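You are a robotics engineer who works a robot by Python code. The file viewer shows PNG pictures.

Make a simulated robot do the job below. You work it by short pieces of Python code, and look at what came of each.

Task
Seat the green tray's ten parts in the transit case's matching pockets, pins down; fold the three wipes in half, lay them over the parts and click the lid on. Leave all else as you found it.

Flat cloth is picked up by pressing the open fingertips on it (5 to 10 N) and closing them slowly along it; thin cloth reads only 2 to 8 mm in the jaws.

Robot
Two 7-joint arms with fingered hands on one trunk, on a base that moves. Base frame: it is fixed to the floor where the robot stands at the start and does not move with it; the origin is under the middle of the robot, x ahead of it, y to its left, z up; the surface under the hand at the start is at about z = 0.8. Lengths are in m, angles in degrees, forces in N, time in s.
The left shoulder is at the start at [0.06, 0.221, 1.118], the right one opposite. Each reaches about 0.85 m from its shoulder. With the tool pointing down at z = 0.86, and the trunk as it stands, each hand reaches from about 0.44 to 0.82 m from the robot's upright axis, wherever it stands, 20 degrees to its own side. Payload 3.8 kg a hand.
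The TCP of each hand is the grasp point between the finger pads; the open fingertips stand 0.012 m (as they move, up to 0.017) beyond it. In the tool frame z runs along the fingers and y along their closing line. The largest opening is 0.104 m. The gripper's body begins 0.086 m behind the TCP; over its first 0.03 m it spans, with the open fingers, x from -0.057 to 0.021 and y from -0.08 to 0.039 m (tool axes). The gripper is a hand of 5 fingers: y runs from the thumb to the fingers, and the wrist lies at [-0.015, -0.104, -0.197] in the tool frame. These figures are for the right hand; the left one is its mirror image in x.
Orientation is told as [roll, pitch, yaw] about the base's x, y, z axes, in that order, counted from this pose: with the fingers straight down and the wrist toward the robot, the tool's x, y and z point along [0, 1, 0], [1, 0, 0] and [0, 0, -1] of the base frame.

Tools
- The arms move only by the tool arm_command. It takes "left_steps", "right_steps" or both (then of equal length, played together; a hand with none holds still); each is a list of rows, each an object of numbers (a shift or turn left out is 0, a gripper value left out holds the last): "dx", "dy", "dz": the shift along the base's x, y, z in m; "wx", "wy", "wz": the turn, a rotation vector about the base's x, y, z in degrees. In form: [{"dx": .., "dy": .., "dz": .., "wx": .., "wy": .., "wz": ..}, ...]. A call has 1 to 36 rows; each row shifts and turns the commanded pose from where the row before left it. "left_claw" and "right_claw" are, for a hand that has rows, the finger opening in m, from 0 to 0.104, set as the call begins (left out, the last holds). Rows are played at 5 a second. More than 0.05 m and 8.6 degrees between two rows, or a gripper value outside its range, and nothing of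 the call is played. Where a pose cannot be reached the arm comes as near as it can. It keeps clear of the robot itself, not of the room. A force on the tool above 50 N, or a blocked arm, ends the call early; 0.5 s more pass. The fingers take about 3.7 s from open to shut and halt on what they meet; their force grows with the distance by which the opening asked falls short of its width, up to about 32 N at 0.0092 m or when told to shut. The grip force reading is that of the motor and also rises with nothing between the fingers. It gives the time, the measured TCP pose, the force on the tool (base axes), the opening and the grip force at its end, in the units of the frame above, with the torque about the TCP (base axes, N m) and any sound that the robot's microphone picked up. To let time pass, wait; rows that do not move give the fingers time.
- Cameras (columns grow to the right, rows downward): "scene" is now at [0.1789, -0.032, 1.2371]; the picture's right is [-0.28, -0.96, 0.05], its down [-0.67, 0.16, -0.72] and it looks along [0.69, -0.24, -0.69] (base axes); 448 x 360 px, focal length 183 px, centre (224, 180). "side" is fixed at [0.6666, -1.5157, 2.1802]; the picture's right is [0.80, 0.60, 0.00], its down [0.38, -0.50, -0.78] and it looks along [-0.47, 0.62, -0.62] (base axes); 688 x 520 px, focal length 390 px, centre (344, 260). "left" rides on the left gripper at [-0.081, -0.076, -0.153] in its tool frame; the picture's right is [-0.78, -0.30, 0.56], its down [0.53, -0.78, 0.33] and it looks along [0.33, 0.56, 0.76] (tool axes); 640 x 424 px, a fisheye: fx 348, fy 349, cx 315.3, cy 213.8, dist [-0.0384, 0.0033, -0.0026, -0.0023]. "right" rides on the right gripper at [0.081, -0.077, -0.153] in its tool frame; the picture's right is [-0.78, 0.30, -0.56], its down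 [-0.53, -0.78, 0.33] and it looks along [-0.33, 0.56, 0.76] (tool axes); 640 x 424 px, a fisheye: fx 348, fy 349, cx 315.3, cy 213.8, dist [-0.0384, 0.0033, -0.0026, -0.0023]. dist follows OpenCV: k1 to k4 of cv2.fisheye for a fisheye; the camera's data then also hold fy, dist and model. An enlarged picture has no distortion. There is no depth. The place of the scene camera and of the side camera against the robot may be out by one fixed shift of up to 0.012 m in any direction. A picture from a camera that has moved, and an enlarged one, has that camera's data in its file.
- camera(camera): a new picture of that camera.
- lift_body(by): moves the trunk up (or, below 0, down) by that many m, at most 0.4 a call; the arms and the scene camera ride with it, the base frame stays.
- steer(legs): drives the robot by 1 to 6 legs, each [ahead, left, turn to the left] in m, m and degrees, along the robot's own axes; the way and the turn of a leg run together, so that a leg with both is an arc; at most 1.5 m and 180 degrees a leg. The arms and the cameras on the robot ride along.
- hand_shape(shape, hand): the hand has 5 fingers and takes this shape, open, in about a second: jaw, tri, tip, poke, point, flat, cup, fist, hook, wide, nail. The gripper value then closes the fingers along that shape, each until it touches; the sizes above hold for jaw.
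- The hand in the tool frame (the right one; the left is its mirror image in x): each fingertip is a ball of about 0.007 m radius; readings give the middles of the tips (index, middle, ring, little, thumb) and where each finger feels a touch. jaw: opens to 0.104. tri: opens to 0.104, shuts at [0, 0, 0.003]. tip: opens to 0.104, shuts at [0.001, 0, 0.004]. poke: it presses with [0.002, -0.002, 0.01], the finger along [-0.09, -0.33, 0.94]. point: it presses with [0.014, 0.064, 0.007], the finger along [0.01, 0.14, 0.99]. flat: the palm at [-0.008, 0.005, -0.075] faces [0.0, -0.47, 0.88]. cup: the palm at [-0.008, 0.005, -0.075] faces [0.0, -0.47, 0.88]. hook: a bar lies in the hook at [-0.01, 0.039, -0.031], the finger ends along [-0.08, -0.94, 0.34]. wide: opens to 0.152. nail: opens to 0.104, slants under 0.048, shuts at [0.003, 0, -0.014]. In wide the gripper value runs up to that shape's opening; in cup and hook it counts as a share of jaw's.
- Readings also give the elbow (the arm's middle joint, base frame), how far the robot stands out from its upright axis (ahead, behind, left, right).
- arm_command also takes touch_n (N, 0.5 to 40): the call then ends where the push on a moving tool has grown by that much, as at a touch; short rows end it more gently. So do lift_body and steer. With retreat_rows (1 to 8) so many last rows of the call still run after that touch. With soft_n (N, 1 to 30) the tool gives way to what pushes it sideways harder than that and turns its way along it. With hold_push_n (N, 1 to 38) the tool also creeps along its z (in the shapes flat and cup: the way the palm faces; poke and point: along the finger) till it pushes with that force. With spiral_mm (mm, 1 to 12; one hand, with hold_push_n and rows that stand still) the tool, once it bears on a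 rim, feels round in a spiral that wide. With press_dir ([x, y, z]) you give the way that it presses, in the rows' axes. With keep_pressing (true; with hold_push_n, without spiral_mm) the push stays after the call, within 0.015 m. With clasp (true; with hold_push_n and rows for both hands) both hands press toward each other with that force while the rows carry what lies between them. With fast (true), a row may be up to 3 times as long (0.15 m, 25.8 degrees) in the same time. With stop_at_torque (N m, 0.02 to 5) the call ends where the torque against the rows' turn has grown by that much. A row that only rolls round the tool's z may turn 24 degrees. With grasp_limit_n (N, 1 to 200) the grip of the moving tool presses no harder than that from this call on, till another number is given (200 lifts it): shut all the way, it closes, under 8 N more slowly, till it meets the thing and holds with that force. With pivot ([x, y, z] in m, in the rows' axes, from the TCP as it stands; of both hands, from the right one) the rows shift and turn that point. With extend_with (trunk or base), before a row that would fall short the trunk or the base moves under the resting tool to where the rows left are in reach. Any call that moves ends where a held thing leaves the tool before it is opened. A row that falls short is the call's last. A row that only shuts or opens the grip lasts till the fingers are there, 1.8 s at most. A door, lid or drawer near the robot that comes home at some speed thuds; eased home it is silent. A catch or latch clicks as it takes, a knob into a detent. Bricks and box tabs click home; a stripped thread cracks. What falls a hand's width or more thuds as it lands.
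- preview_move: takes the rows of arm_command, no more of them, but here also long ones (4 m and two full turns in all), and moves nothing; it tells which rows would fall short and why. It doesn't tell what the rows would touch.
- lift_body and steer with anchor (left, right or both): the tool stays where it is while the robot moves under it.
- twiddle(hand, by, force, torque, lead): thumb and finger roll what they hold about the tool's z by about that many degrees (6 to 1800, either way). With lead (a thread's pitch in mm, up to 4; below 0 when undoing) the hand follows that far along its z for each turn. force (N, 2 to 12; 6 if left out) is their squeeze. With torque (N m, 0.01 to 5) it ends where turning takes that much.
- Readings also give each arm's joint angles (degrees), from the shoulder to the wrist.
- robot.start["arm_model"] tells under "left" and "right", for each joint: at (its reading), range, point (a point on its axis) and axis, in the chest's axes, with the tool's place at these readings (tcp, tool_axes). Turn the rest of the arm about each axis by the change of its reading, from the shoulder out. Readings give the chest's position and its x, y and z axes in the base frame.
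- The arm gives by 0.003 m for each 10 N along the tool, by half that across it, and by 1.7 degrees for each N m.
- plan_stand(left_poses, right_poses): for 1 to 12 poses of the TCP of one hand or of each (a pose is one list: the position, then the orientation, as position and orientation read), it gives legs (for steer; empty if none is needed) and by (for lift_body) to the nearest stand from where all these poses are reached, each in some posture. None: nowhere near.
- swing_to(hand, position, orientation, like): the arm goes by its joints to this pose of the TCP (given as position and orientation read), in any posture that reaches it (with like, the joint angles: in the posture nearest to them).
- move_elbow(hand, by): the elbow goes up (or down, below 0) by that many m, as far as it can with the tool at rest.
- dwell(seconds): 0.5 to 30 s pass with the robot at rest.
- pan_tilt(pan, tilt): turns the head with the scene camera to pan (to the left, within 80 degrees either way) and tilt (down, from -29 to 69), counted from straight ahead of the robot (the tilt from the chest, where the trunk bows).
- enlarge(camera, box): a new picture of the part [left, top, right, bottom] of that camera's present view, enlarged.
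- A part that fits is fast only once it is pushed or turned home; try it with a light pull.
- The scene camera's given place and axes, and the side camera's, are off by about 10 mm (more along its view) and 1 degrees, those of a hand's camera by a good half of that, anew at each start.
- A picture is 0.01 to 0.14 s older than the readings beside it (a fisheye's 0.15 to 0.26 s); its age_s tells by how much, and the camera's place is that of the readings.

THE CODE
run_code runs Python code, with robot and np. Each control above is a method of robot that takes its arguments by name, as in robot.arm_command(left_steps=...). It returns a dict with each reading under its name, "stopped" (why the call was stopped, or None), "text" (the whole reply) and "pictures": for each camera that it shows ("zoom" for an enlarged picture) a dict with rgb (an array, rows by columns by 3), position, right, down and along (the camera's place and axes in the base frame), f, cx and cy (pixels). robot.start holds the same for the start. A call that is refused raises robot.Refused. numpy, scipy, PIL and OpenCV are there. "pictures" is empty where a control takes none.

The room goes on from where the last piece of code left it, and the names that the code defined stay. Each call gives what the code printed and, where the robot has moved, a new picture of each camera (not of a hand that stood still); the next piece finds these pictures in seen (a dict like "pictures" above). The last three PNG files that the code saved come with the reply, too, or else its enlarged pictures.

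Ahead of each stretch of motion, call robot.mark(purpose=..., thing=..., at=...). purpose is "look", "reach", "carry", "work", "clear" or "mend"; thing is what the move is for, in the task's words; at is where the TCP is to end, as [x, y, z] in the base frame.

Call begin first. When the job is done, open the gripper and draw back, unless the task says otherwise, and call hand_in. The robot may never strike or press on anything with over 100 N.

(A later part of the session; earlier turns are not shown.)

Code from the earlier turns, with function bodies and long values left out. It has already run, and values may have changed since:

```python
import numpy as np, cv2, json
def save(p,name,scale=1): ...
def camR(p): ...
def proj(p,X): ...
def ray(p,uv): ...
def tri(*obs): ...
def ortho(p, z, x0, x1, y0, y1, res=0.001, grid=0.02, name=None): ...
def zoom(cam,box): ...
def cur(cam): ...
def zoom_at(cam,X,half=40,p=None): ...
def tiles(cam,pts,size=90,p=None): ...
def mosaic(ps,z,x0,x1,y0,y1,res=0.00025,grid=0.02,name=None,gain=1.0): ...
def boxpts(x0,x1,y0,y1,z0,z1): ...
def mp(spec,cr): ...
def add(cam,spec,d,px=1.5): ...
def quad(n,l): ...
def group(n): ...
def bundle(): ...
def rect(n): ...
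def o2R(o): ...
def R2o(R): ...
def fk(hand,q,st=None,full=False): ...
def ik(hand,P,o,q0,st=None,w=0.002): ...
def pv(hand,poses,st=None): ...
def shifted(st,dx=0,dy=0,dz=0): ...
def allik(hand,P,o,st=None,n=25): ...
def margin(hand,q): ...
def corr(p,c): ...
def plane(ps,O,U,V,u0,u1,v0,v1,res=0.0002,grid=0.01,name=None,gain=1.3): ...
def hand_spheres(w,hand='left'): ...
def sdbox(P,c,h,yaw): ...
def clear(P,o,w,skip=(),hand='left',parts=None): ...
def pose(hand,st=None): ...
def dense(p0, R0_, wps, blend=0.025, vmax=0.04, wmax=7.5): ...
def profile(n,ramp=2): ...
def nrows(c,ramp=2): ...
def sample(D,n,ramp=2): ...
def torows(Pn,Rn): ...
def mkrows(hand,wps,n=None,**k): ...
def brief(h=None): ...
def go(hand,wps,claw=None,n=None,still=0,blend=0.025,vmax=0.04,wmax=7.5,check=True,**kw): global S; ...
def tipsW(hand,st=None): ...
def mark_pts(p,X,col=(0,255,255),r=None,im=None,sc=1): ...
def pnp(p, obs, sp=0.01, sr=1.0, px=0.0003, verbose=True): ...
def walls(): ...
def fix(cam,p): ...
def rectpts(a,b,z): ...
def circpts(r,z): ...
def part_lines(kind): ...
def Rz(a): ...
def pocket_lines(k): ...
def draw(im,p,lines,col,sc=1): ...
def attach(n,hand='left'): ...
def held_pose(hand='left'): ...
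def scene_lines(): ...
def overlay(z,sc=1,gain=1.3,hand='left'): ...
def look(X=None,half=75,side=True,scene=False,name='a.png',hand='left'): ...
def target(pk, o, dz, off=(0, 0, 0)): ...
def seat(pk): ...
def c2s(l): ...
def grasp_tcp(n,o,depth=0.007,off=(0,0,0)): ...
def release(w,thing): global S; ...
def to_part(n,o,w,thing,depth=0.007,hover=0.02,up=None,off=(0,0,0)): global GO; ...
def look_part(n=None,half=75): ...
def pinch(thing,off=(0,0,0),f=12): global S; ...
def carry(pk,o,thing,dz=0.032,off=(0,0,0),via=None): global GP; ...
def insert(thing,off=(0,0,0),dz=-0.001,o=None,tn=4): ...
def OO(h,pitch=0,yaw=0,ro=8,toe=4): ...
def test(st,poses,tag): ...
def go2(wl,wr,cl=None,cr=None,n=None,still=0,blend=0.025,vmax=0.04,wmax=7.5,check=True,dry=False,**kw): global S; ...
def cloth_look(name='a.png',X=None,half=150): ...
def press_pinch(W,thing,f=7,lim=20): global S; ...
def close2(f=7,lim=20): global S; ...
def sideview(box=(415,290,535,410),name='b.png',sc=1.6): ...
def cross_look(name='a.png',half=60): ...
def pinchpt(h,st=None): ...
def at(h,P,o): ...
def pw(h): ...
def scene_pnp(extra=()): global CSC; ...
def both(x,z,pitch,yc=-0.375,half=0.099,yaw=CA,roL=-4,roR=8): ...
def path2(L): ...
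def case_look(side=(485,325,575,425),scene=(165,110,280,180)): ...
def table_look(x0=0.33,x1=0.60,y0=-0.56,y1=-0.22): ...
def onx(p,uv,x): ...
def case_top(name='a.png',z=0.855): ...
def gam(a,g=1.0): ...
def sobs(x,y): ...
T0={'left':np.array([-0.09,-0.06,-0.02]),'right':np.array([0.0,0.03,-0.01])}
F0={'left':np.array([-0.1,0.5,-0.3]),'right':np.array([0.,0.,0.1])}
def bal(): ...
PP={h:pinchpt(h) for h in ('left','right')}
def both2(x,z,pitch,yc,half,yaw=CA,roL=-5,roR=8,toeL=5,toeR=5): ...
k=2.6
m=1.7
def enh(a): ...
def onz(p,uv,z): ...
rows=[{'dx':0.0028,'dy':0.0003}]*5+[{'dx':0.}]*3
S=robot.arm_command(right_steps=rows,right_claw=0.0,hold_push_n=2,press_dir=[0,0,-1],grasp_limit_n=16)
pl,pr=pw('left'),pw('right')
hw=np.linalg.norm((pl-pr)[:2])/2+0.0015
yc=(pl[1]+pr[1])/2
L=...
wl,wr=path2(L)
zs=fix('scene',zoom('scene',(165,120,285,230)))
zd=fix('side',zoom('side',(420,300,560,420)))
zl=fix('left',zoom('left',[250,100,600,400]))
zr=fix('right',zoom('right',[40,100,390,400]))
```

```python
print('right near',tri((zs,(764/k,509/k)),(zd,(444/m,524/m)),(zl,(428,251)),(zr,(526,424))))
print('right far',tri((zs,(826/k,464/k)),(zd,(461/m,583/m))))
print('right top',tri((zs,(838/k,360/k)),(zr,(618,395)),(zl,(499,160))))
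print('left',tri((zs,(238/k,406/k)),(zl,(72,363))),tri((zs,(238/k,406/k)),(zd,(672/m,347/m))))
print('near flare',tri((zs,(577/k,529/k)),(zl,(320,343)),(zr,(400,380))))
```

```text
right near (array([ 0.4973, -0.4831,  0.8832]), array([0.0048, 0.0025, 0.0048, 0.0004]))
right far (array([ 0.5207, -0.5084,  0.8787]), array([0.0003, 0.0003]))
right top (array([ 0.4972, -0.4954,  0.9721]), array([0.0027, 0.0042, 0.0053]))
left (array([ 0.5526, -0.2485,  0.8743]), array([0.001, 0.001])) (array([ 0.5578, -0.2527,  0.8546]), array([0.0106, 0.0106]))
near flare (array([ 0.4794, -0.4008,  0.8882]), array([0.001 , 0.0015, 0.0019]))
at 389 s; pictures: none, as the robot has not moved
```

```python
robot.mark(purpose='carry',thing='folded white wipe, laid over the parts',at=[0.648,-0.372,0.882])
kw=dict(yc=-0.372,half=hw+0.0005,yaw=4,roL=-23,roR=0,toeL=6,toeR=6)
L=[both2(0.56,1.03,-8,yc=-0.372,half=hw,yaw=2,roL=-18,roR=6,toeL=6,toeR=6),both2(0.64,1.04,-11,**kw),both2(0.738,1.04,-15,**kw),both2(0.743,1.003,-15,**kw)]
wl,wr=path2(L); go2(wl,wr,vmax=0.02)
case_look()
```

```text
left t 392.6 [0.7436, -0.3021, 1.0077] [-22.7, -15.3, -2.0] F [-0.1, -0.1, 0.0] gap 0.0 grip 24.1 q [47, 17, -34, 64, 39, -42, 22]
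right t 392.6 [0.7497, -0.4407, 1.0081] [0.0, -15.0, 10.0] F [0.0, 0.5, 0.5] gap 0.0 grip 16.4 q [62, 13, -62, 58, 26, -46, 39]
   left joints allow a turn about the tool's z of: [50.0, -80.0]
   right joints allow a turn about the tool's z of: [60.0, -50.0]
at 393 s; pictures: scene, right, left, side, a.png, b.png, c.png
```

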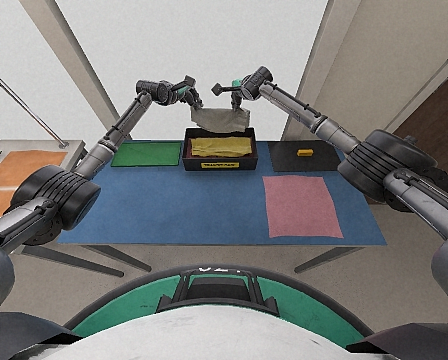

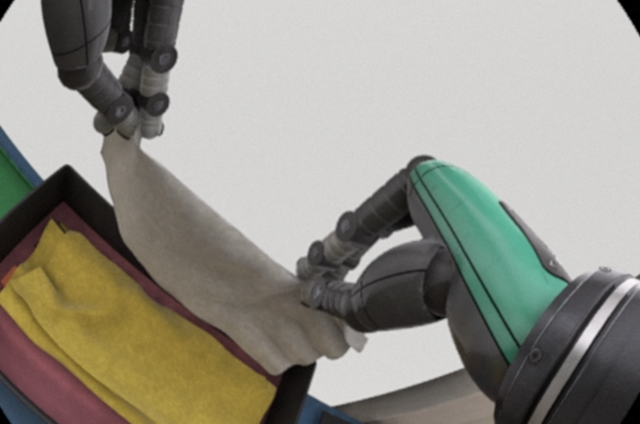

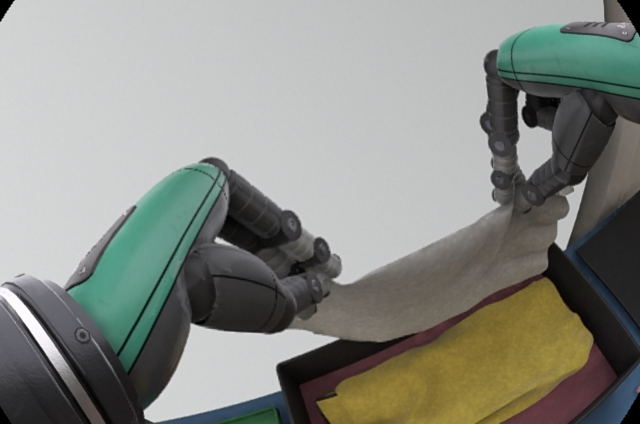

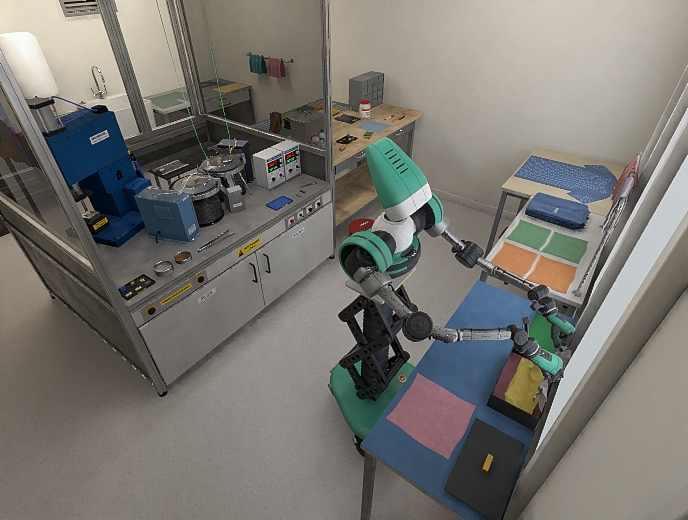

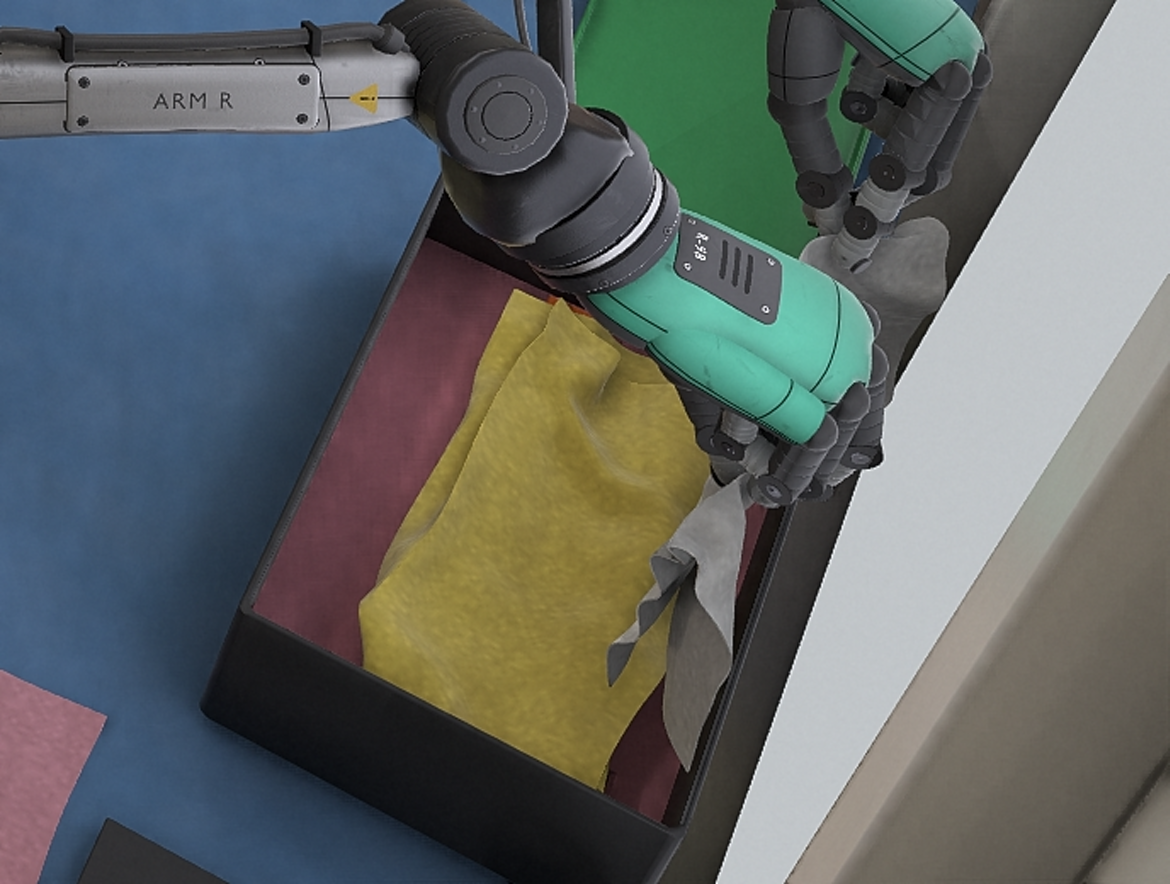

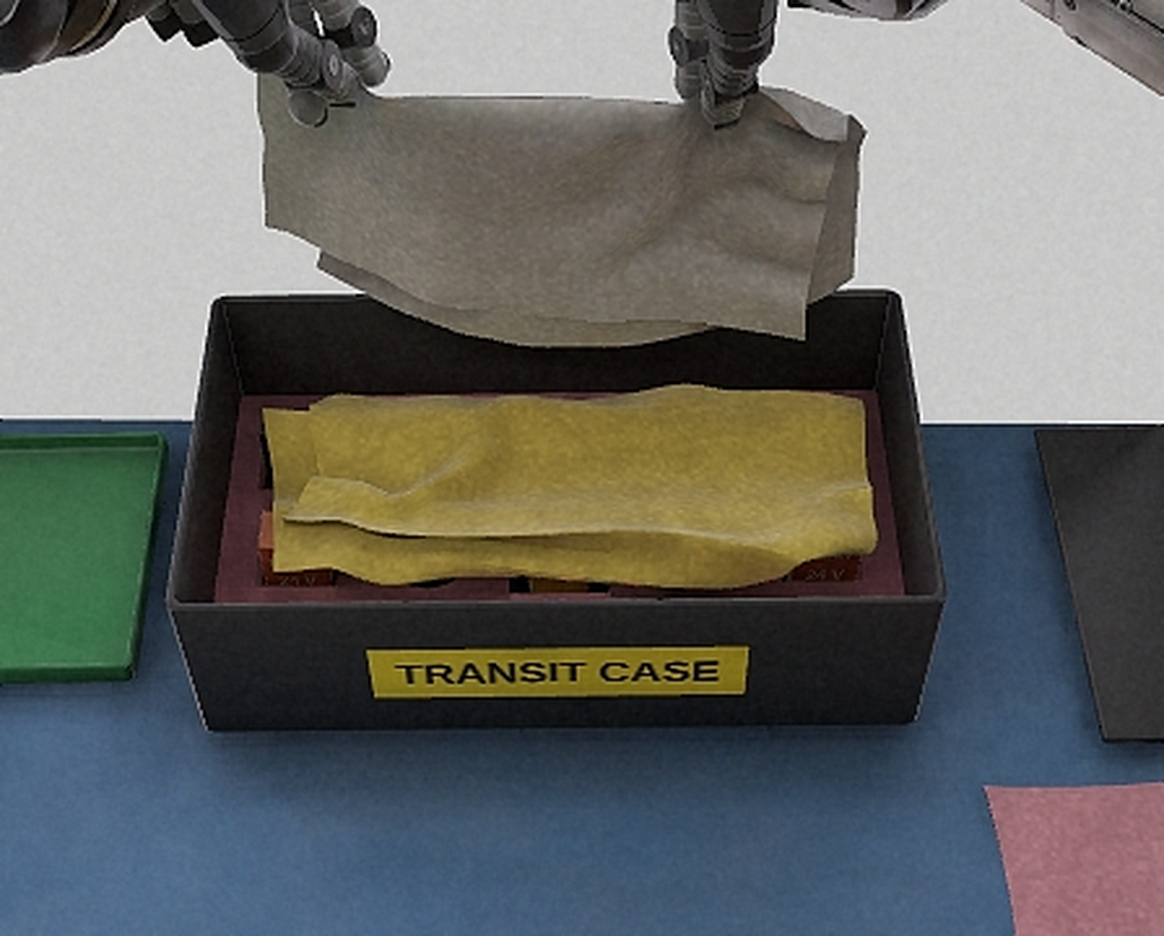

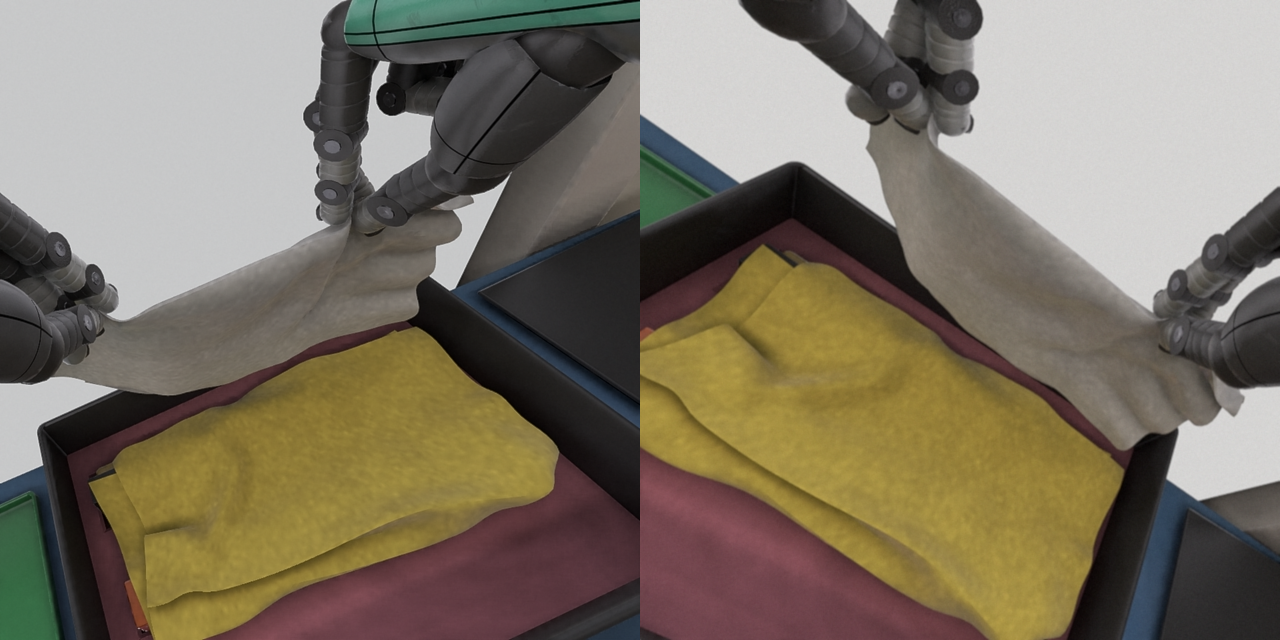

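```python
kw=dict(yc=-0.374,half=hw,yaw=3,roL=-19,roR=4,toeL=6,toeR=6)
L=[both2(0.75,0.985,-15,**kw),both2(0.748,0.965,-15,**kw),both2(0.722,0.941,-12,**kw),both2(0.685,0.911,-8,**kw),both2(0.648,0.88,-3,**kw)]
wl,wr=path2(L); go2(wl,wr,vmax=0.011,blend=0.012)
case_look(); case_top()
```

```text
left t 397.0 [0.6503, -0.3054, 0.8834] [-19.2, -3.3, -2.8] F [-0.1, 0.3, 0.1] gap 0.0 grip 24.0 q [34, 20, -38, 72, 33, -46, 29]
right t 397.0 [0.6548, -0.4438, 0.884] [3.9, -2.9, 8.7] F [0.4, 0.4, 0.7] gap 0.0 grip 15.8 q [50, 18, -65, 66, 28, -49, 44]
   left joints allow a turn about the tool's z of: [60.0, -90.0]
   right joints allow a turn about the tool's z of: [70.0, -60.0]
at 397 s; pictures: scene, right, left, side, b.png, c.png, a.png
```

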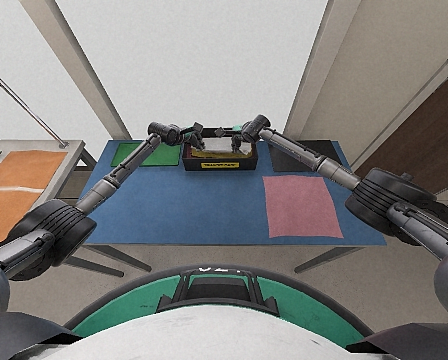

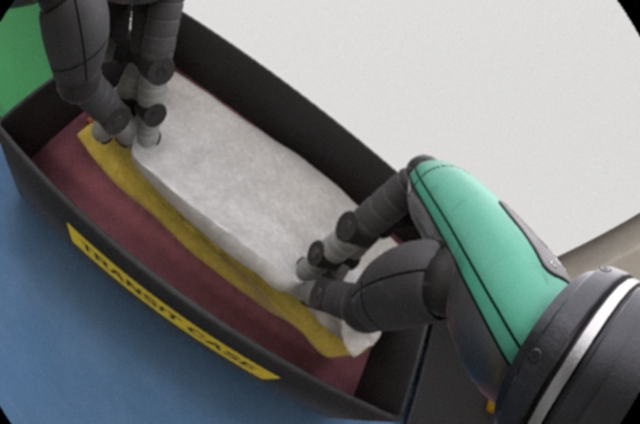

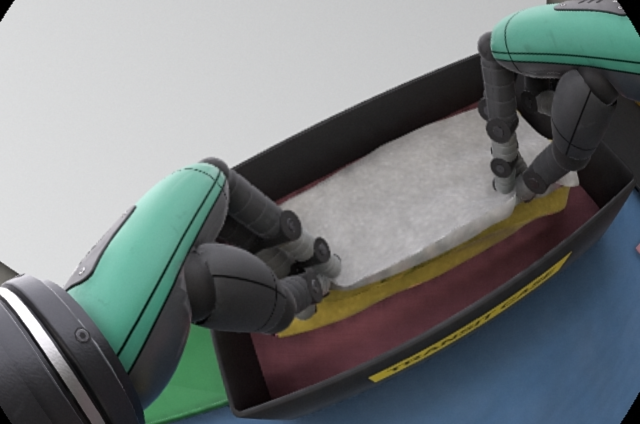

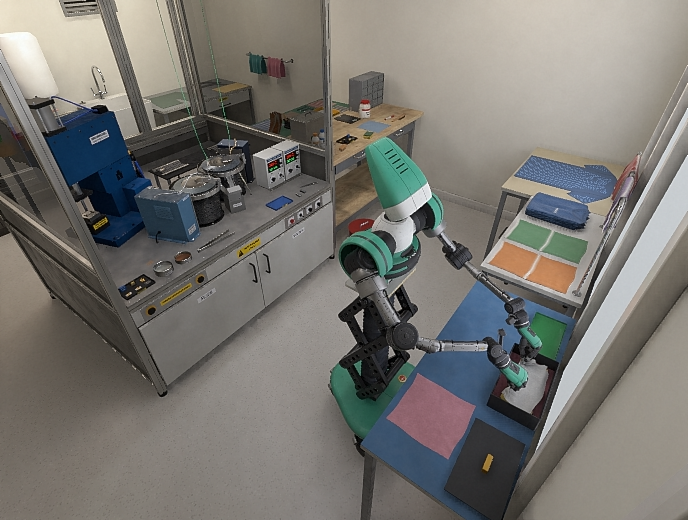

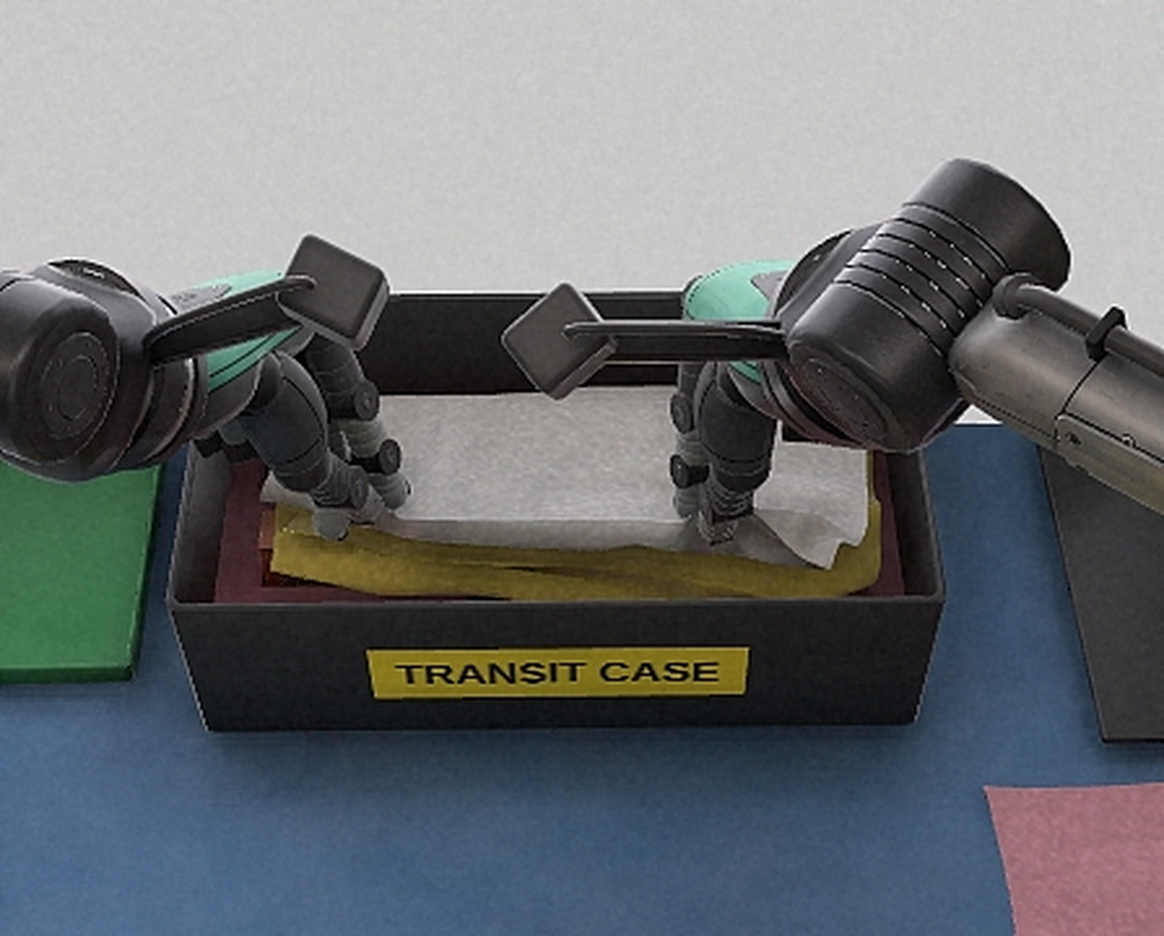

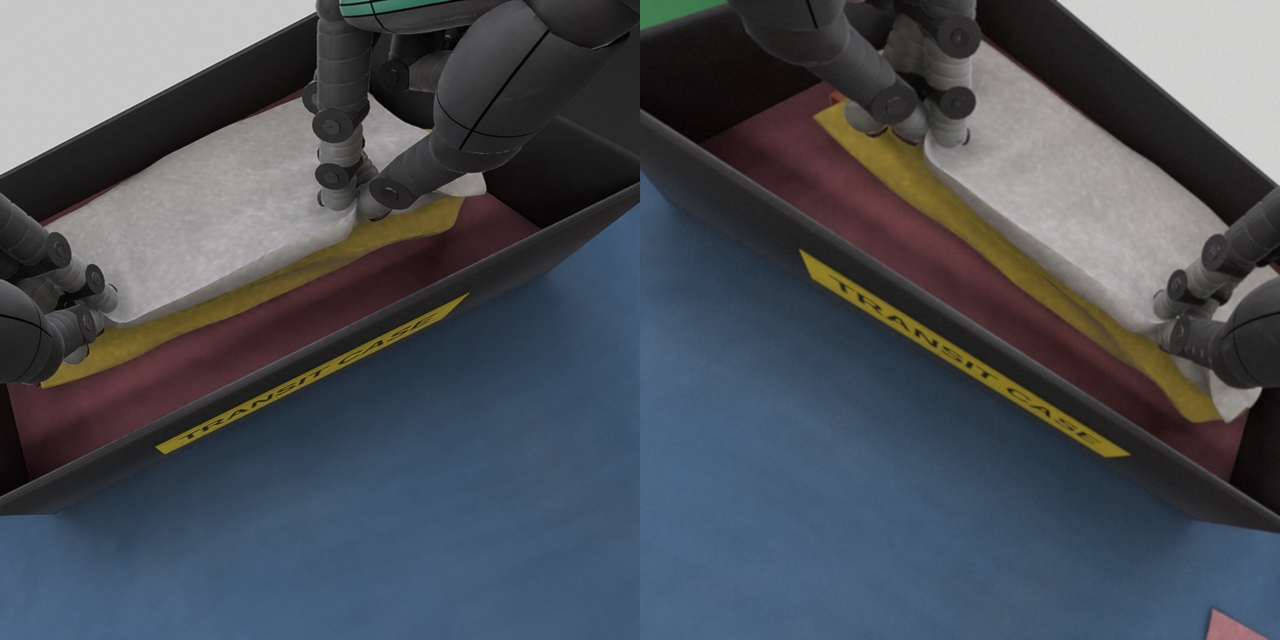

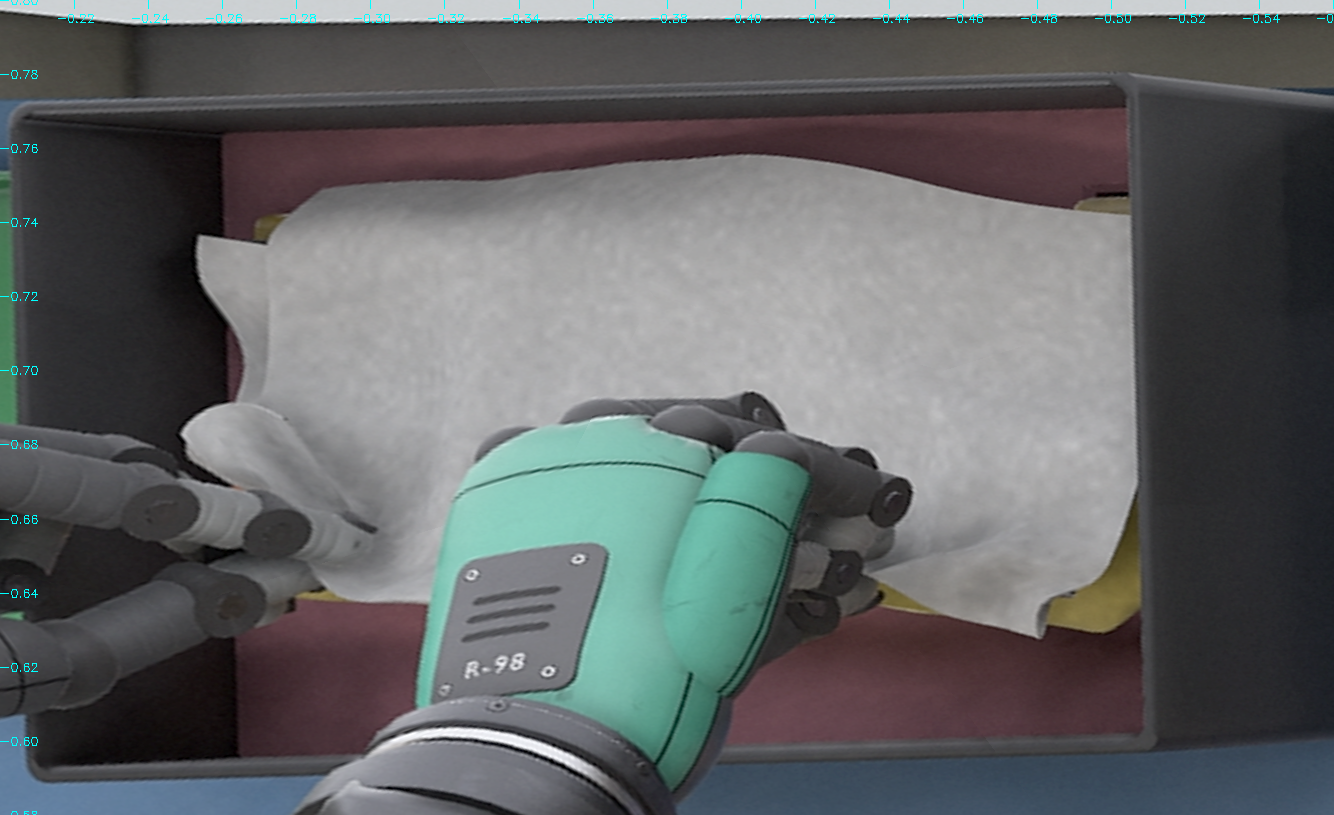

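```python
robot.mark(purpose='clear',thing='let go of the white wipe',at=[0.64,-0.372,0.935])
pl,Rl=pose('left'); pr,Rr=pose('right'); ol=R2o(Rl); orr=R2o(Rr)
go2([(pl+[-0.011,0.001,0.005],ol)],[(pr+[-0.005,0,0.0],orr)],cl=0.014,cr=0.022,n=4)
go2([(pl+[-0.014,0.003,0.025],ol),(pl+[-0.014,0.012,0.055],[-14,-3,-3])],[(pr+[-0.008,-0.002,0.02],orr),(pr+[-0.01,-0.02,0.055],[4,-3,7])],vmax=0.012)
case_look(); case_top()
```

```text
left t 398.3 [0.6392, -0.3041, 0.8884] [-19.1, -3.3, -2.8] F [-0.1, 0.5, 0.1] gap 0.014 grip 0.0 q [32, 22, -37, 76, 32, -47, 31]
right t 398.3 [0.6503, -0.4436, 0.884] [3.9, -2.9, 8.7] F [-0.1, -0.2, 0.6] gap 0.0213 grip 0.0 q [50, 19, -65, 68, 27, -50, 45]
   left joints allow a turn about the tool's z of: [70.0, -100.0]
   right joints allow a turn about the tool's z of: [70.0, -70.0]
left t 400.3 [0.6363, -0.2933, 0.9388] [-14.0, -2.9, -2.8] F [-0.2, 0.6, 0.0] gap 0.0137 grip 0.1 q [34, 24, -37, 85, 29, -58, 34]
right t 400.3 [0.6454, -0.4636, 0.9391] [4.3, -3.2, 7.5] F [-0.2, -0.1, 0.7] gap 0.0213 grip 0.1 q [52, 26, -63, 79, 30, -57, 46]
   left joints allow a turn about the tool's z of: [90.0, -110.0]
   right joints allow a turn about the tool's z of: [90.0, -80.0]
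at 400 s; pictures: scene, right, left, side, b.png, c.png, a.png
```

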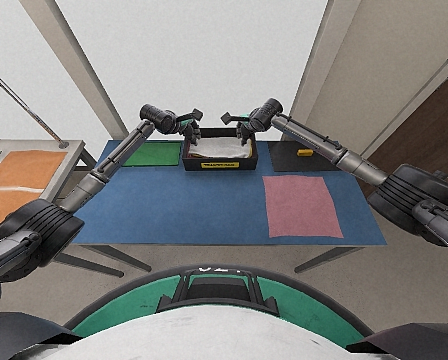

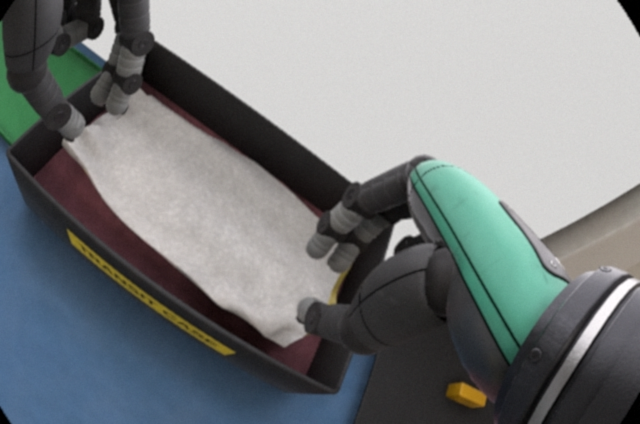

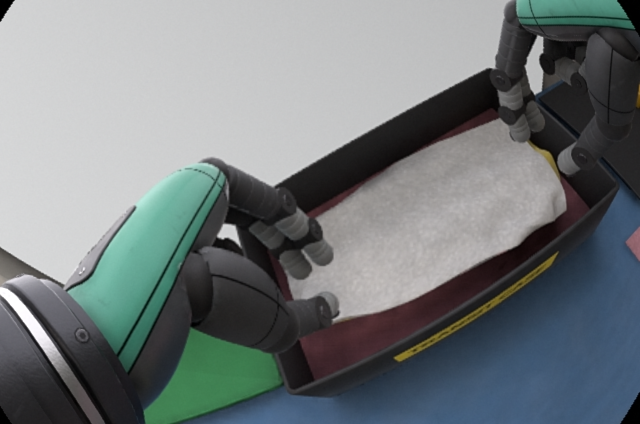

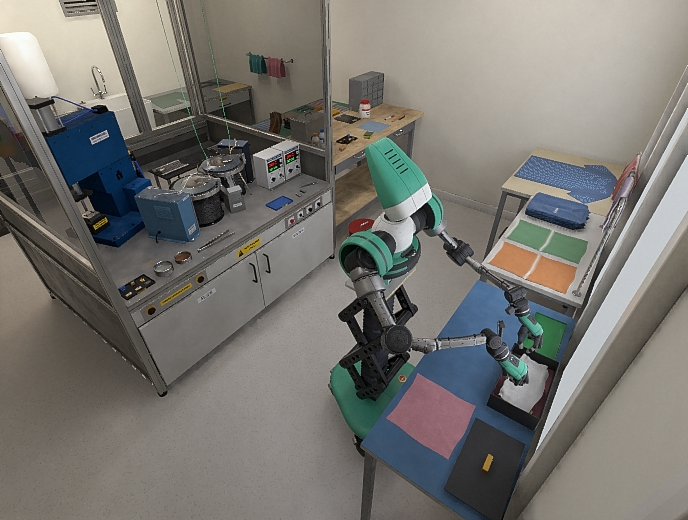

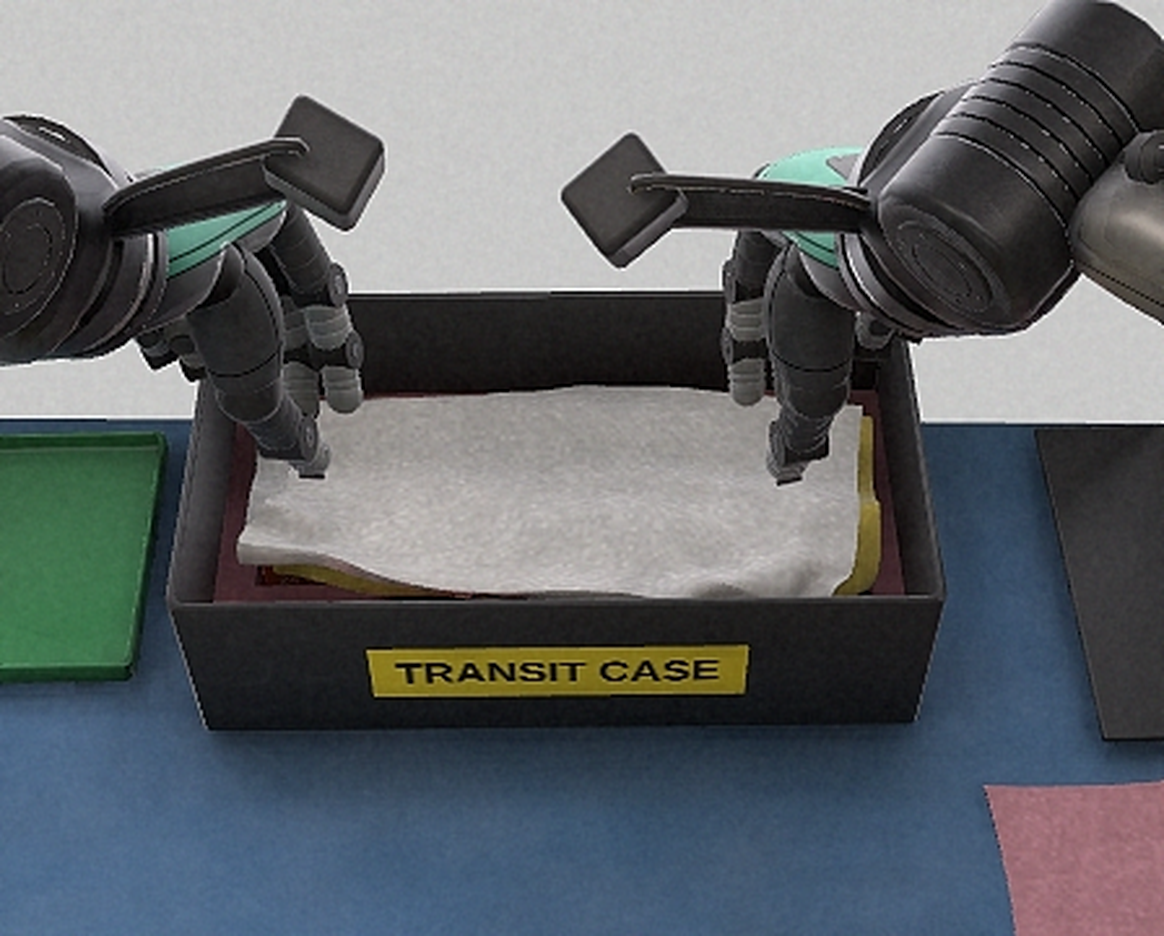

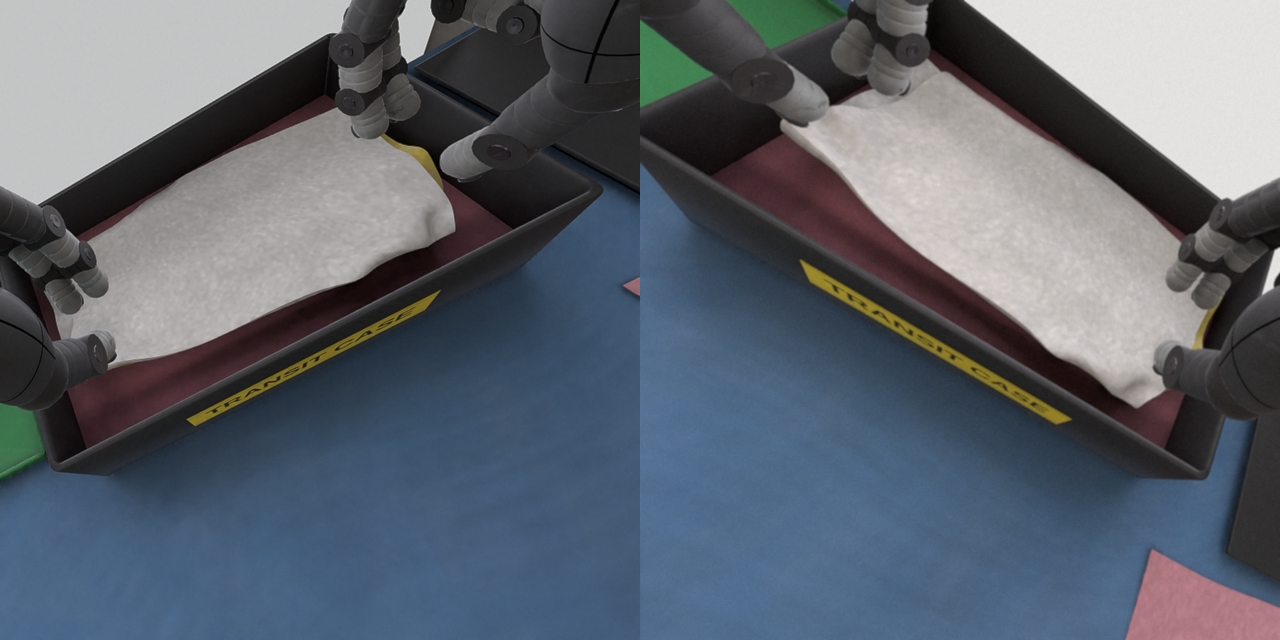

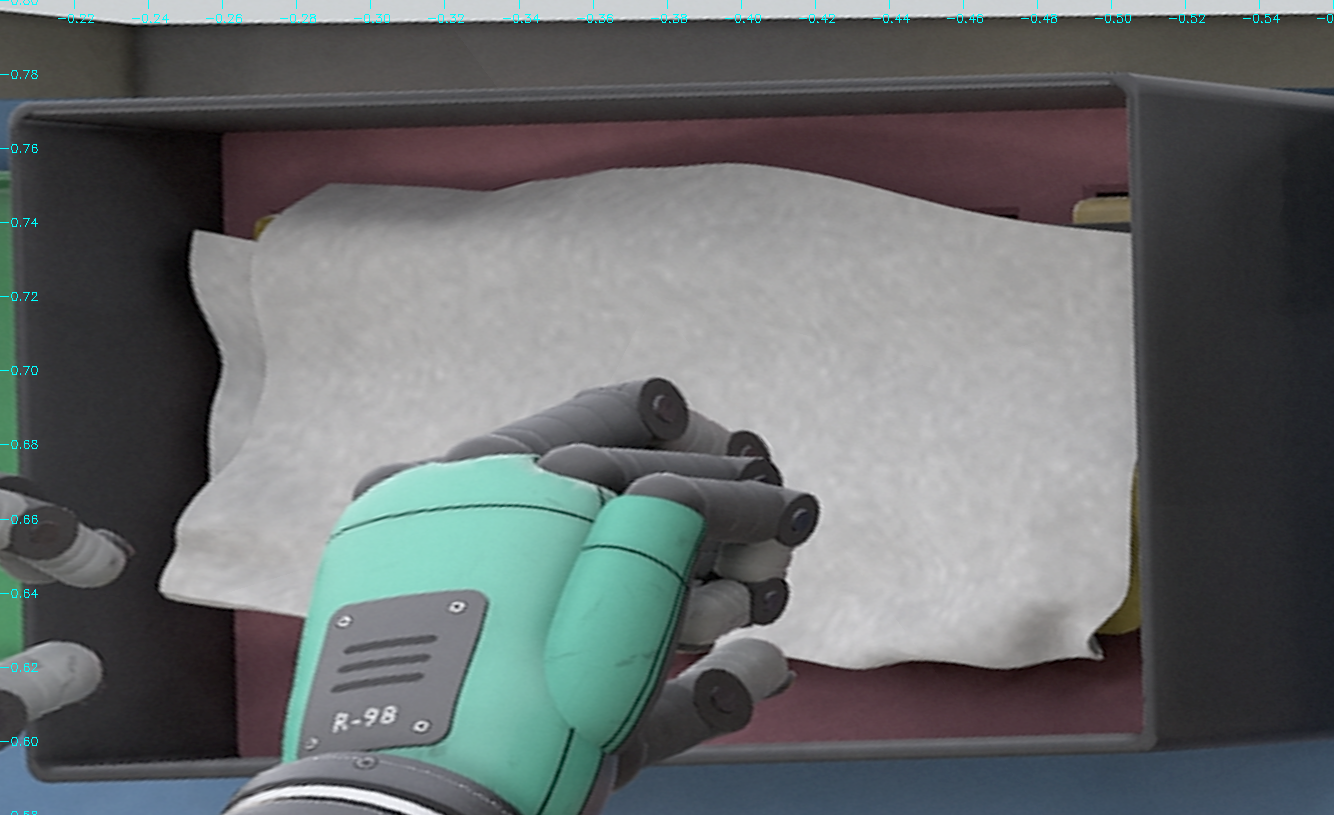

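```python
T=[fix('side',p) for p in tiles('side',boxpts(0.29,0.60,-0.84,-0.52,0.8,0.81),75)]
raw=mosaic(T,0.802,0.29,0.60,-0.84,-0.52,0.0003,0.02,'a.png',gain=1.0)
r=raw.astype(int); mask=(r[...,0]-r[...,2]>12)&(r[...,0]>120)
xs=np.arange(0.60,0.29,-0.0003); ys=np.arange(-0.52,-0.84,-0.0003)
for y in (-0.57,-0.587,-0.60,-0.68,-0.76,-0.778,-0.795):
    c=np.argmin(abs(ys-y)); idx=np.where(mask[:,c])[0]; print(y,xs[idx.min()].round(4),xs[idx.max()].round(4),((xs[idx.min()]+xs[idx.max()])/2).round(4))
for x in (0.41,0.445,0.48):
    rr=np.argmin(abs(xs-x)); idx=np.where(mask[rr])[0]; print(x,ys[idx.min()].round(4),ys[idx.max()].round(4))
```

```text
-0.57 0.5688 0.3189 0.4439
-0.587 0.5694 0.3219 0.4457
-0.6 0.5697 0.324 0.4469
-0.68 0.5769 0.3237 0.4503
-0.76 0.5694 0.3243 0.4469
-0.778 0.5691 0.3222 0.4457
-0.795 0.57 0.3198 0.4449
0.41 -0.5593 -0.8098
0.445 -0.5605 -0.8128
0.48 -0.5629 -0.8125
at 400 s; pictures: a.png
```

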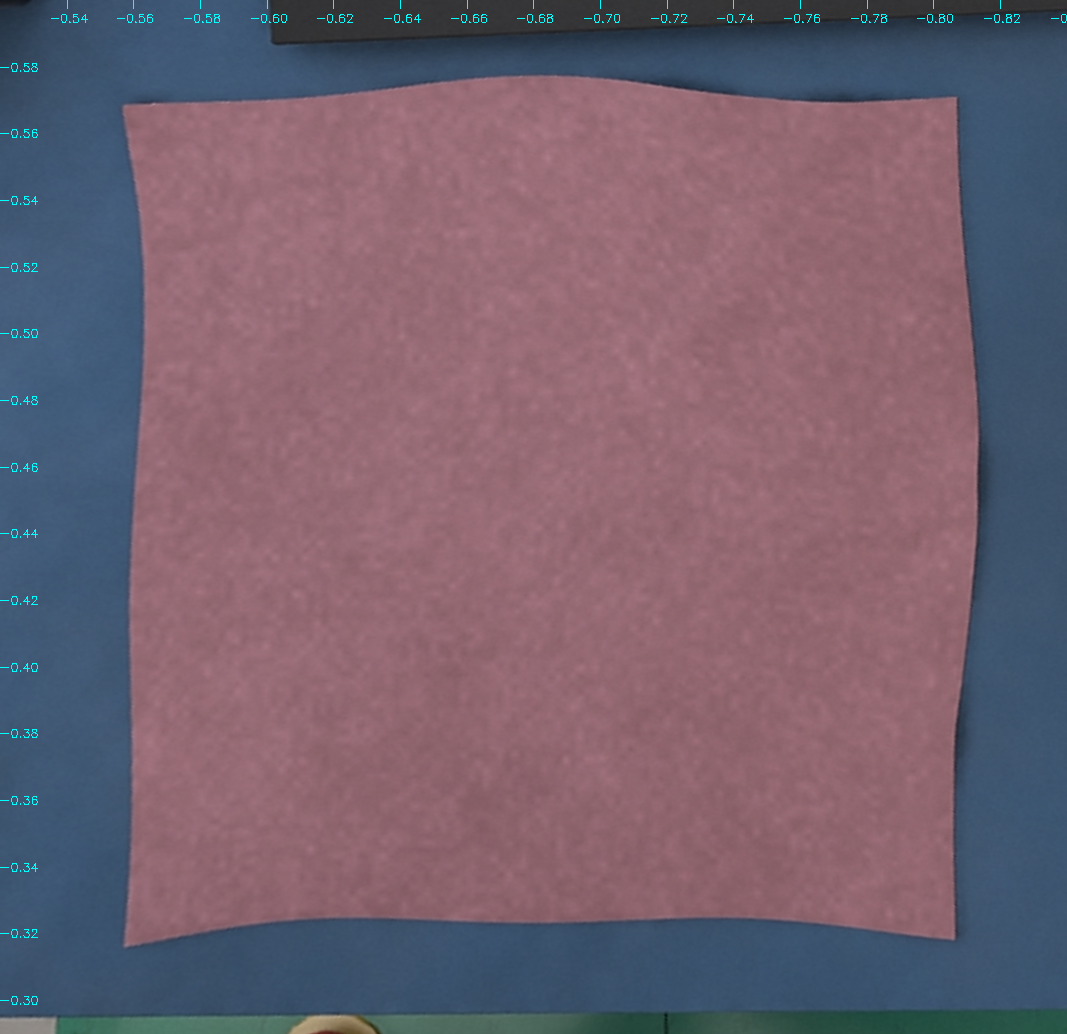

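```python
W={'L':np.array([0.448,-0.589,0.8015]),'R':np.array([0.448,-0.784,0.8015])}
oL=[0,-0.6,-5]; oR=[0,-0.6,5]
wl=[([0.60,-0.36,0.95],[-6,-3,-4]),([0.475,-0.56,0.90],oL),(W['L']+[0,0,0.022],oL)]
wr=[([0.605,-0.55,0.95],[2,-3,6]),([0.475,-0.755,0.90],oR),(W['R']+[0,0,0.022],oR)]
robot.mark(purpose='reach',thing='pink wipe, both ends of its middle line',at=list(W['R']+[0,0,0.022]))
go2(wl,wr,cl=0.054,cr=0.054,vmax=0.033)
for h in ('left','right'):
    T0[h]=np.array(S[h+'_ft_torque']); F0[h]=np.array(S[h+'_wrist_force'])
print(T0,F0)
table_look(0.29,0.60,-0.86,-0.52); cloth_look('b.png'); case_top('c.png')
print(S['left_fingertips'],S['right_fingertips'])
```

```text
left t 404.1 [0.4477, -0.589, 0.8237] [0.2, -0.5, -5.4] F [-0.3, 0.7, -0.1] gap 0.0521 grip 0.0 q [43, -10, -88, 64, 5, -71, 82]
right t 404.1 [0.4473, -0.7838, 0.8233] [0.1, -0.8, 4.8] F [-0.1, 0.0, 0.6] gap 0.0521 grip 0.1 q [20, 77, -61, 100, 26, -21, 56]
   left joints allow a turn about the tool's z of: [70.0, -10.0]
   right joints allow a turn about the tool's z of: [170.0, 0.0]
{'left': array([-0.11, -0.08, -0.03]), 'right': array([-0.02,  0.03, -0.01])} {'left': array([-0.3,  0.7, -0.1]), 'right': array([-0.1,  0. ,  0.6])}
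[[-0.0092, 0.0341, 0.0039], [0.0085, 0.0335, 0.0039], [0.0251, -0.007, -0.0562], [0.0367, -0.0081, -0.0619], [-0.0001, -0.0355, 0.0028]] [[0.0092, 0.0342, 0.0035], [-0.0089, 0.0342, 0.0032], [-0.0254, -0.0068, -0.0564], [-0.0367, -0.0087, -0.0624], [0.0004, -0.0348, 0.003]]
at 404 s; pictures: scene, right, left, side, a.png, b.png, c.png
```

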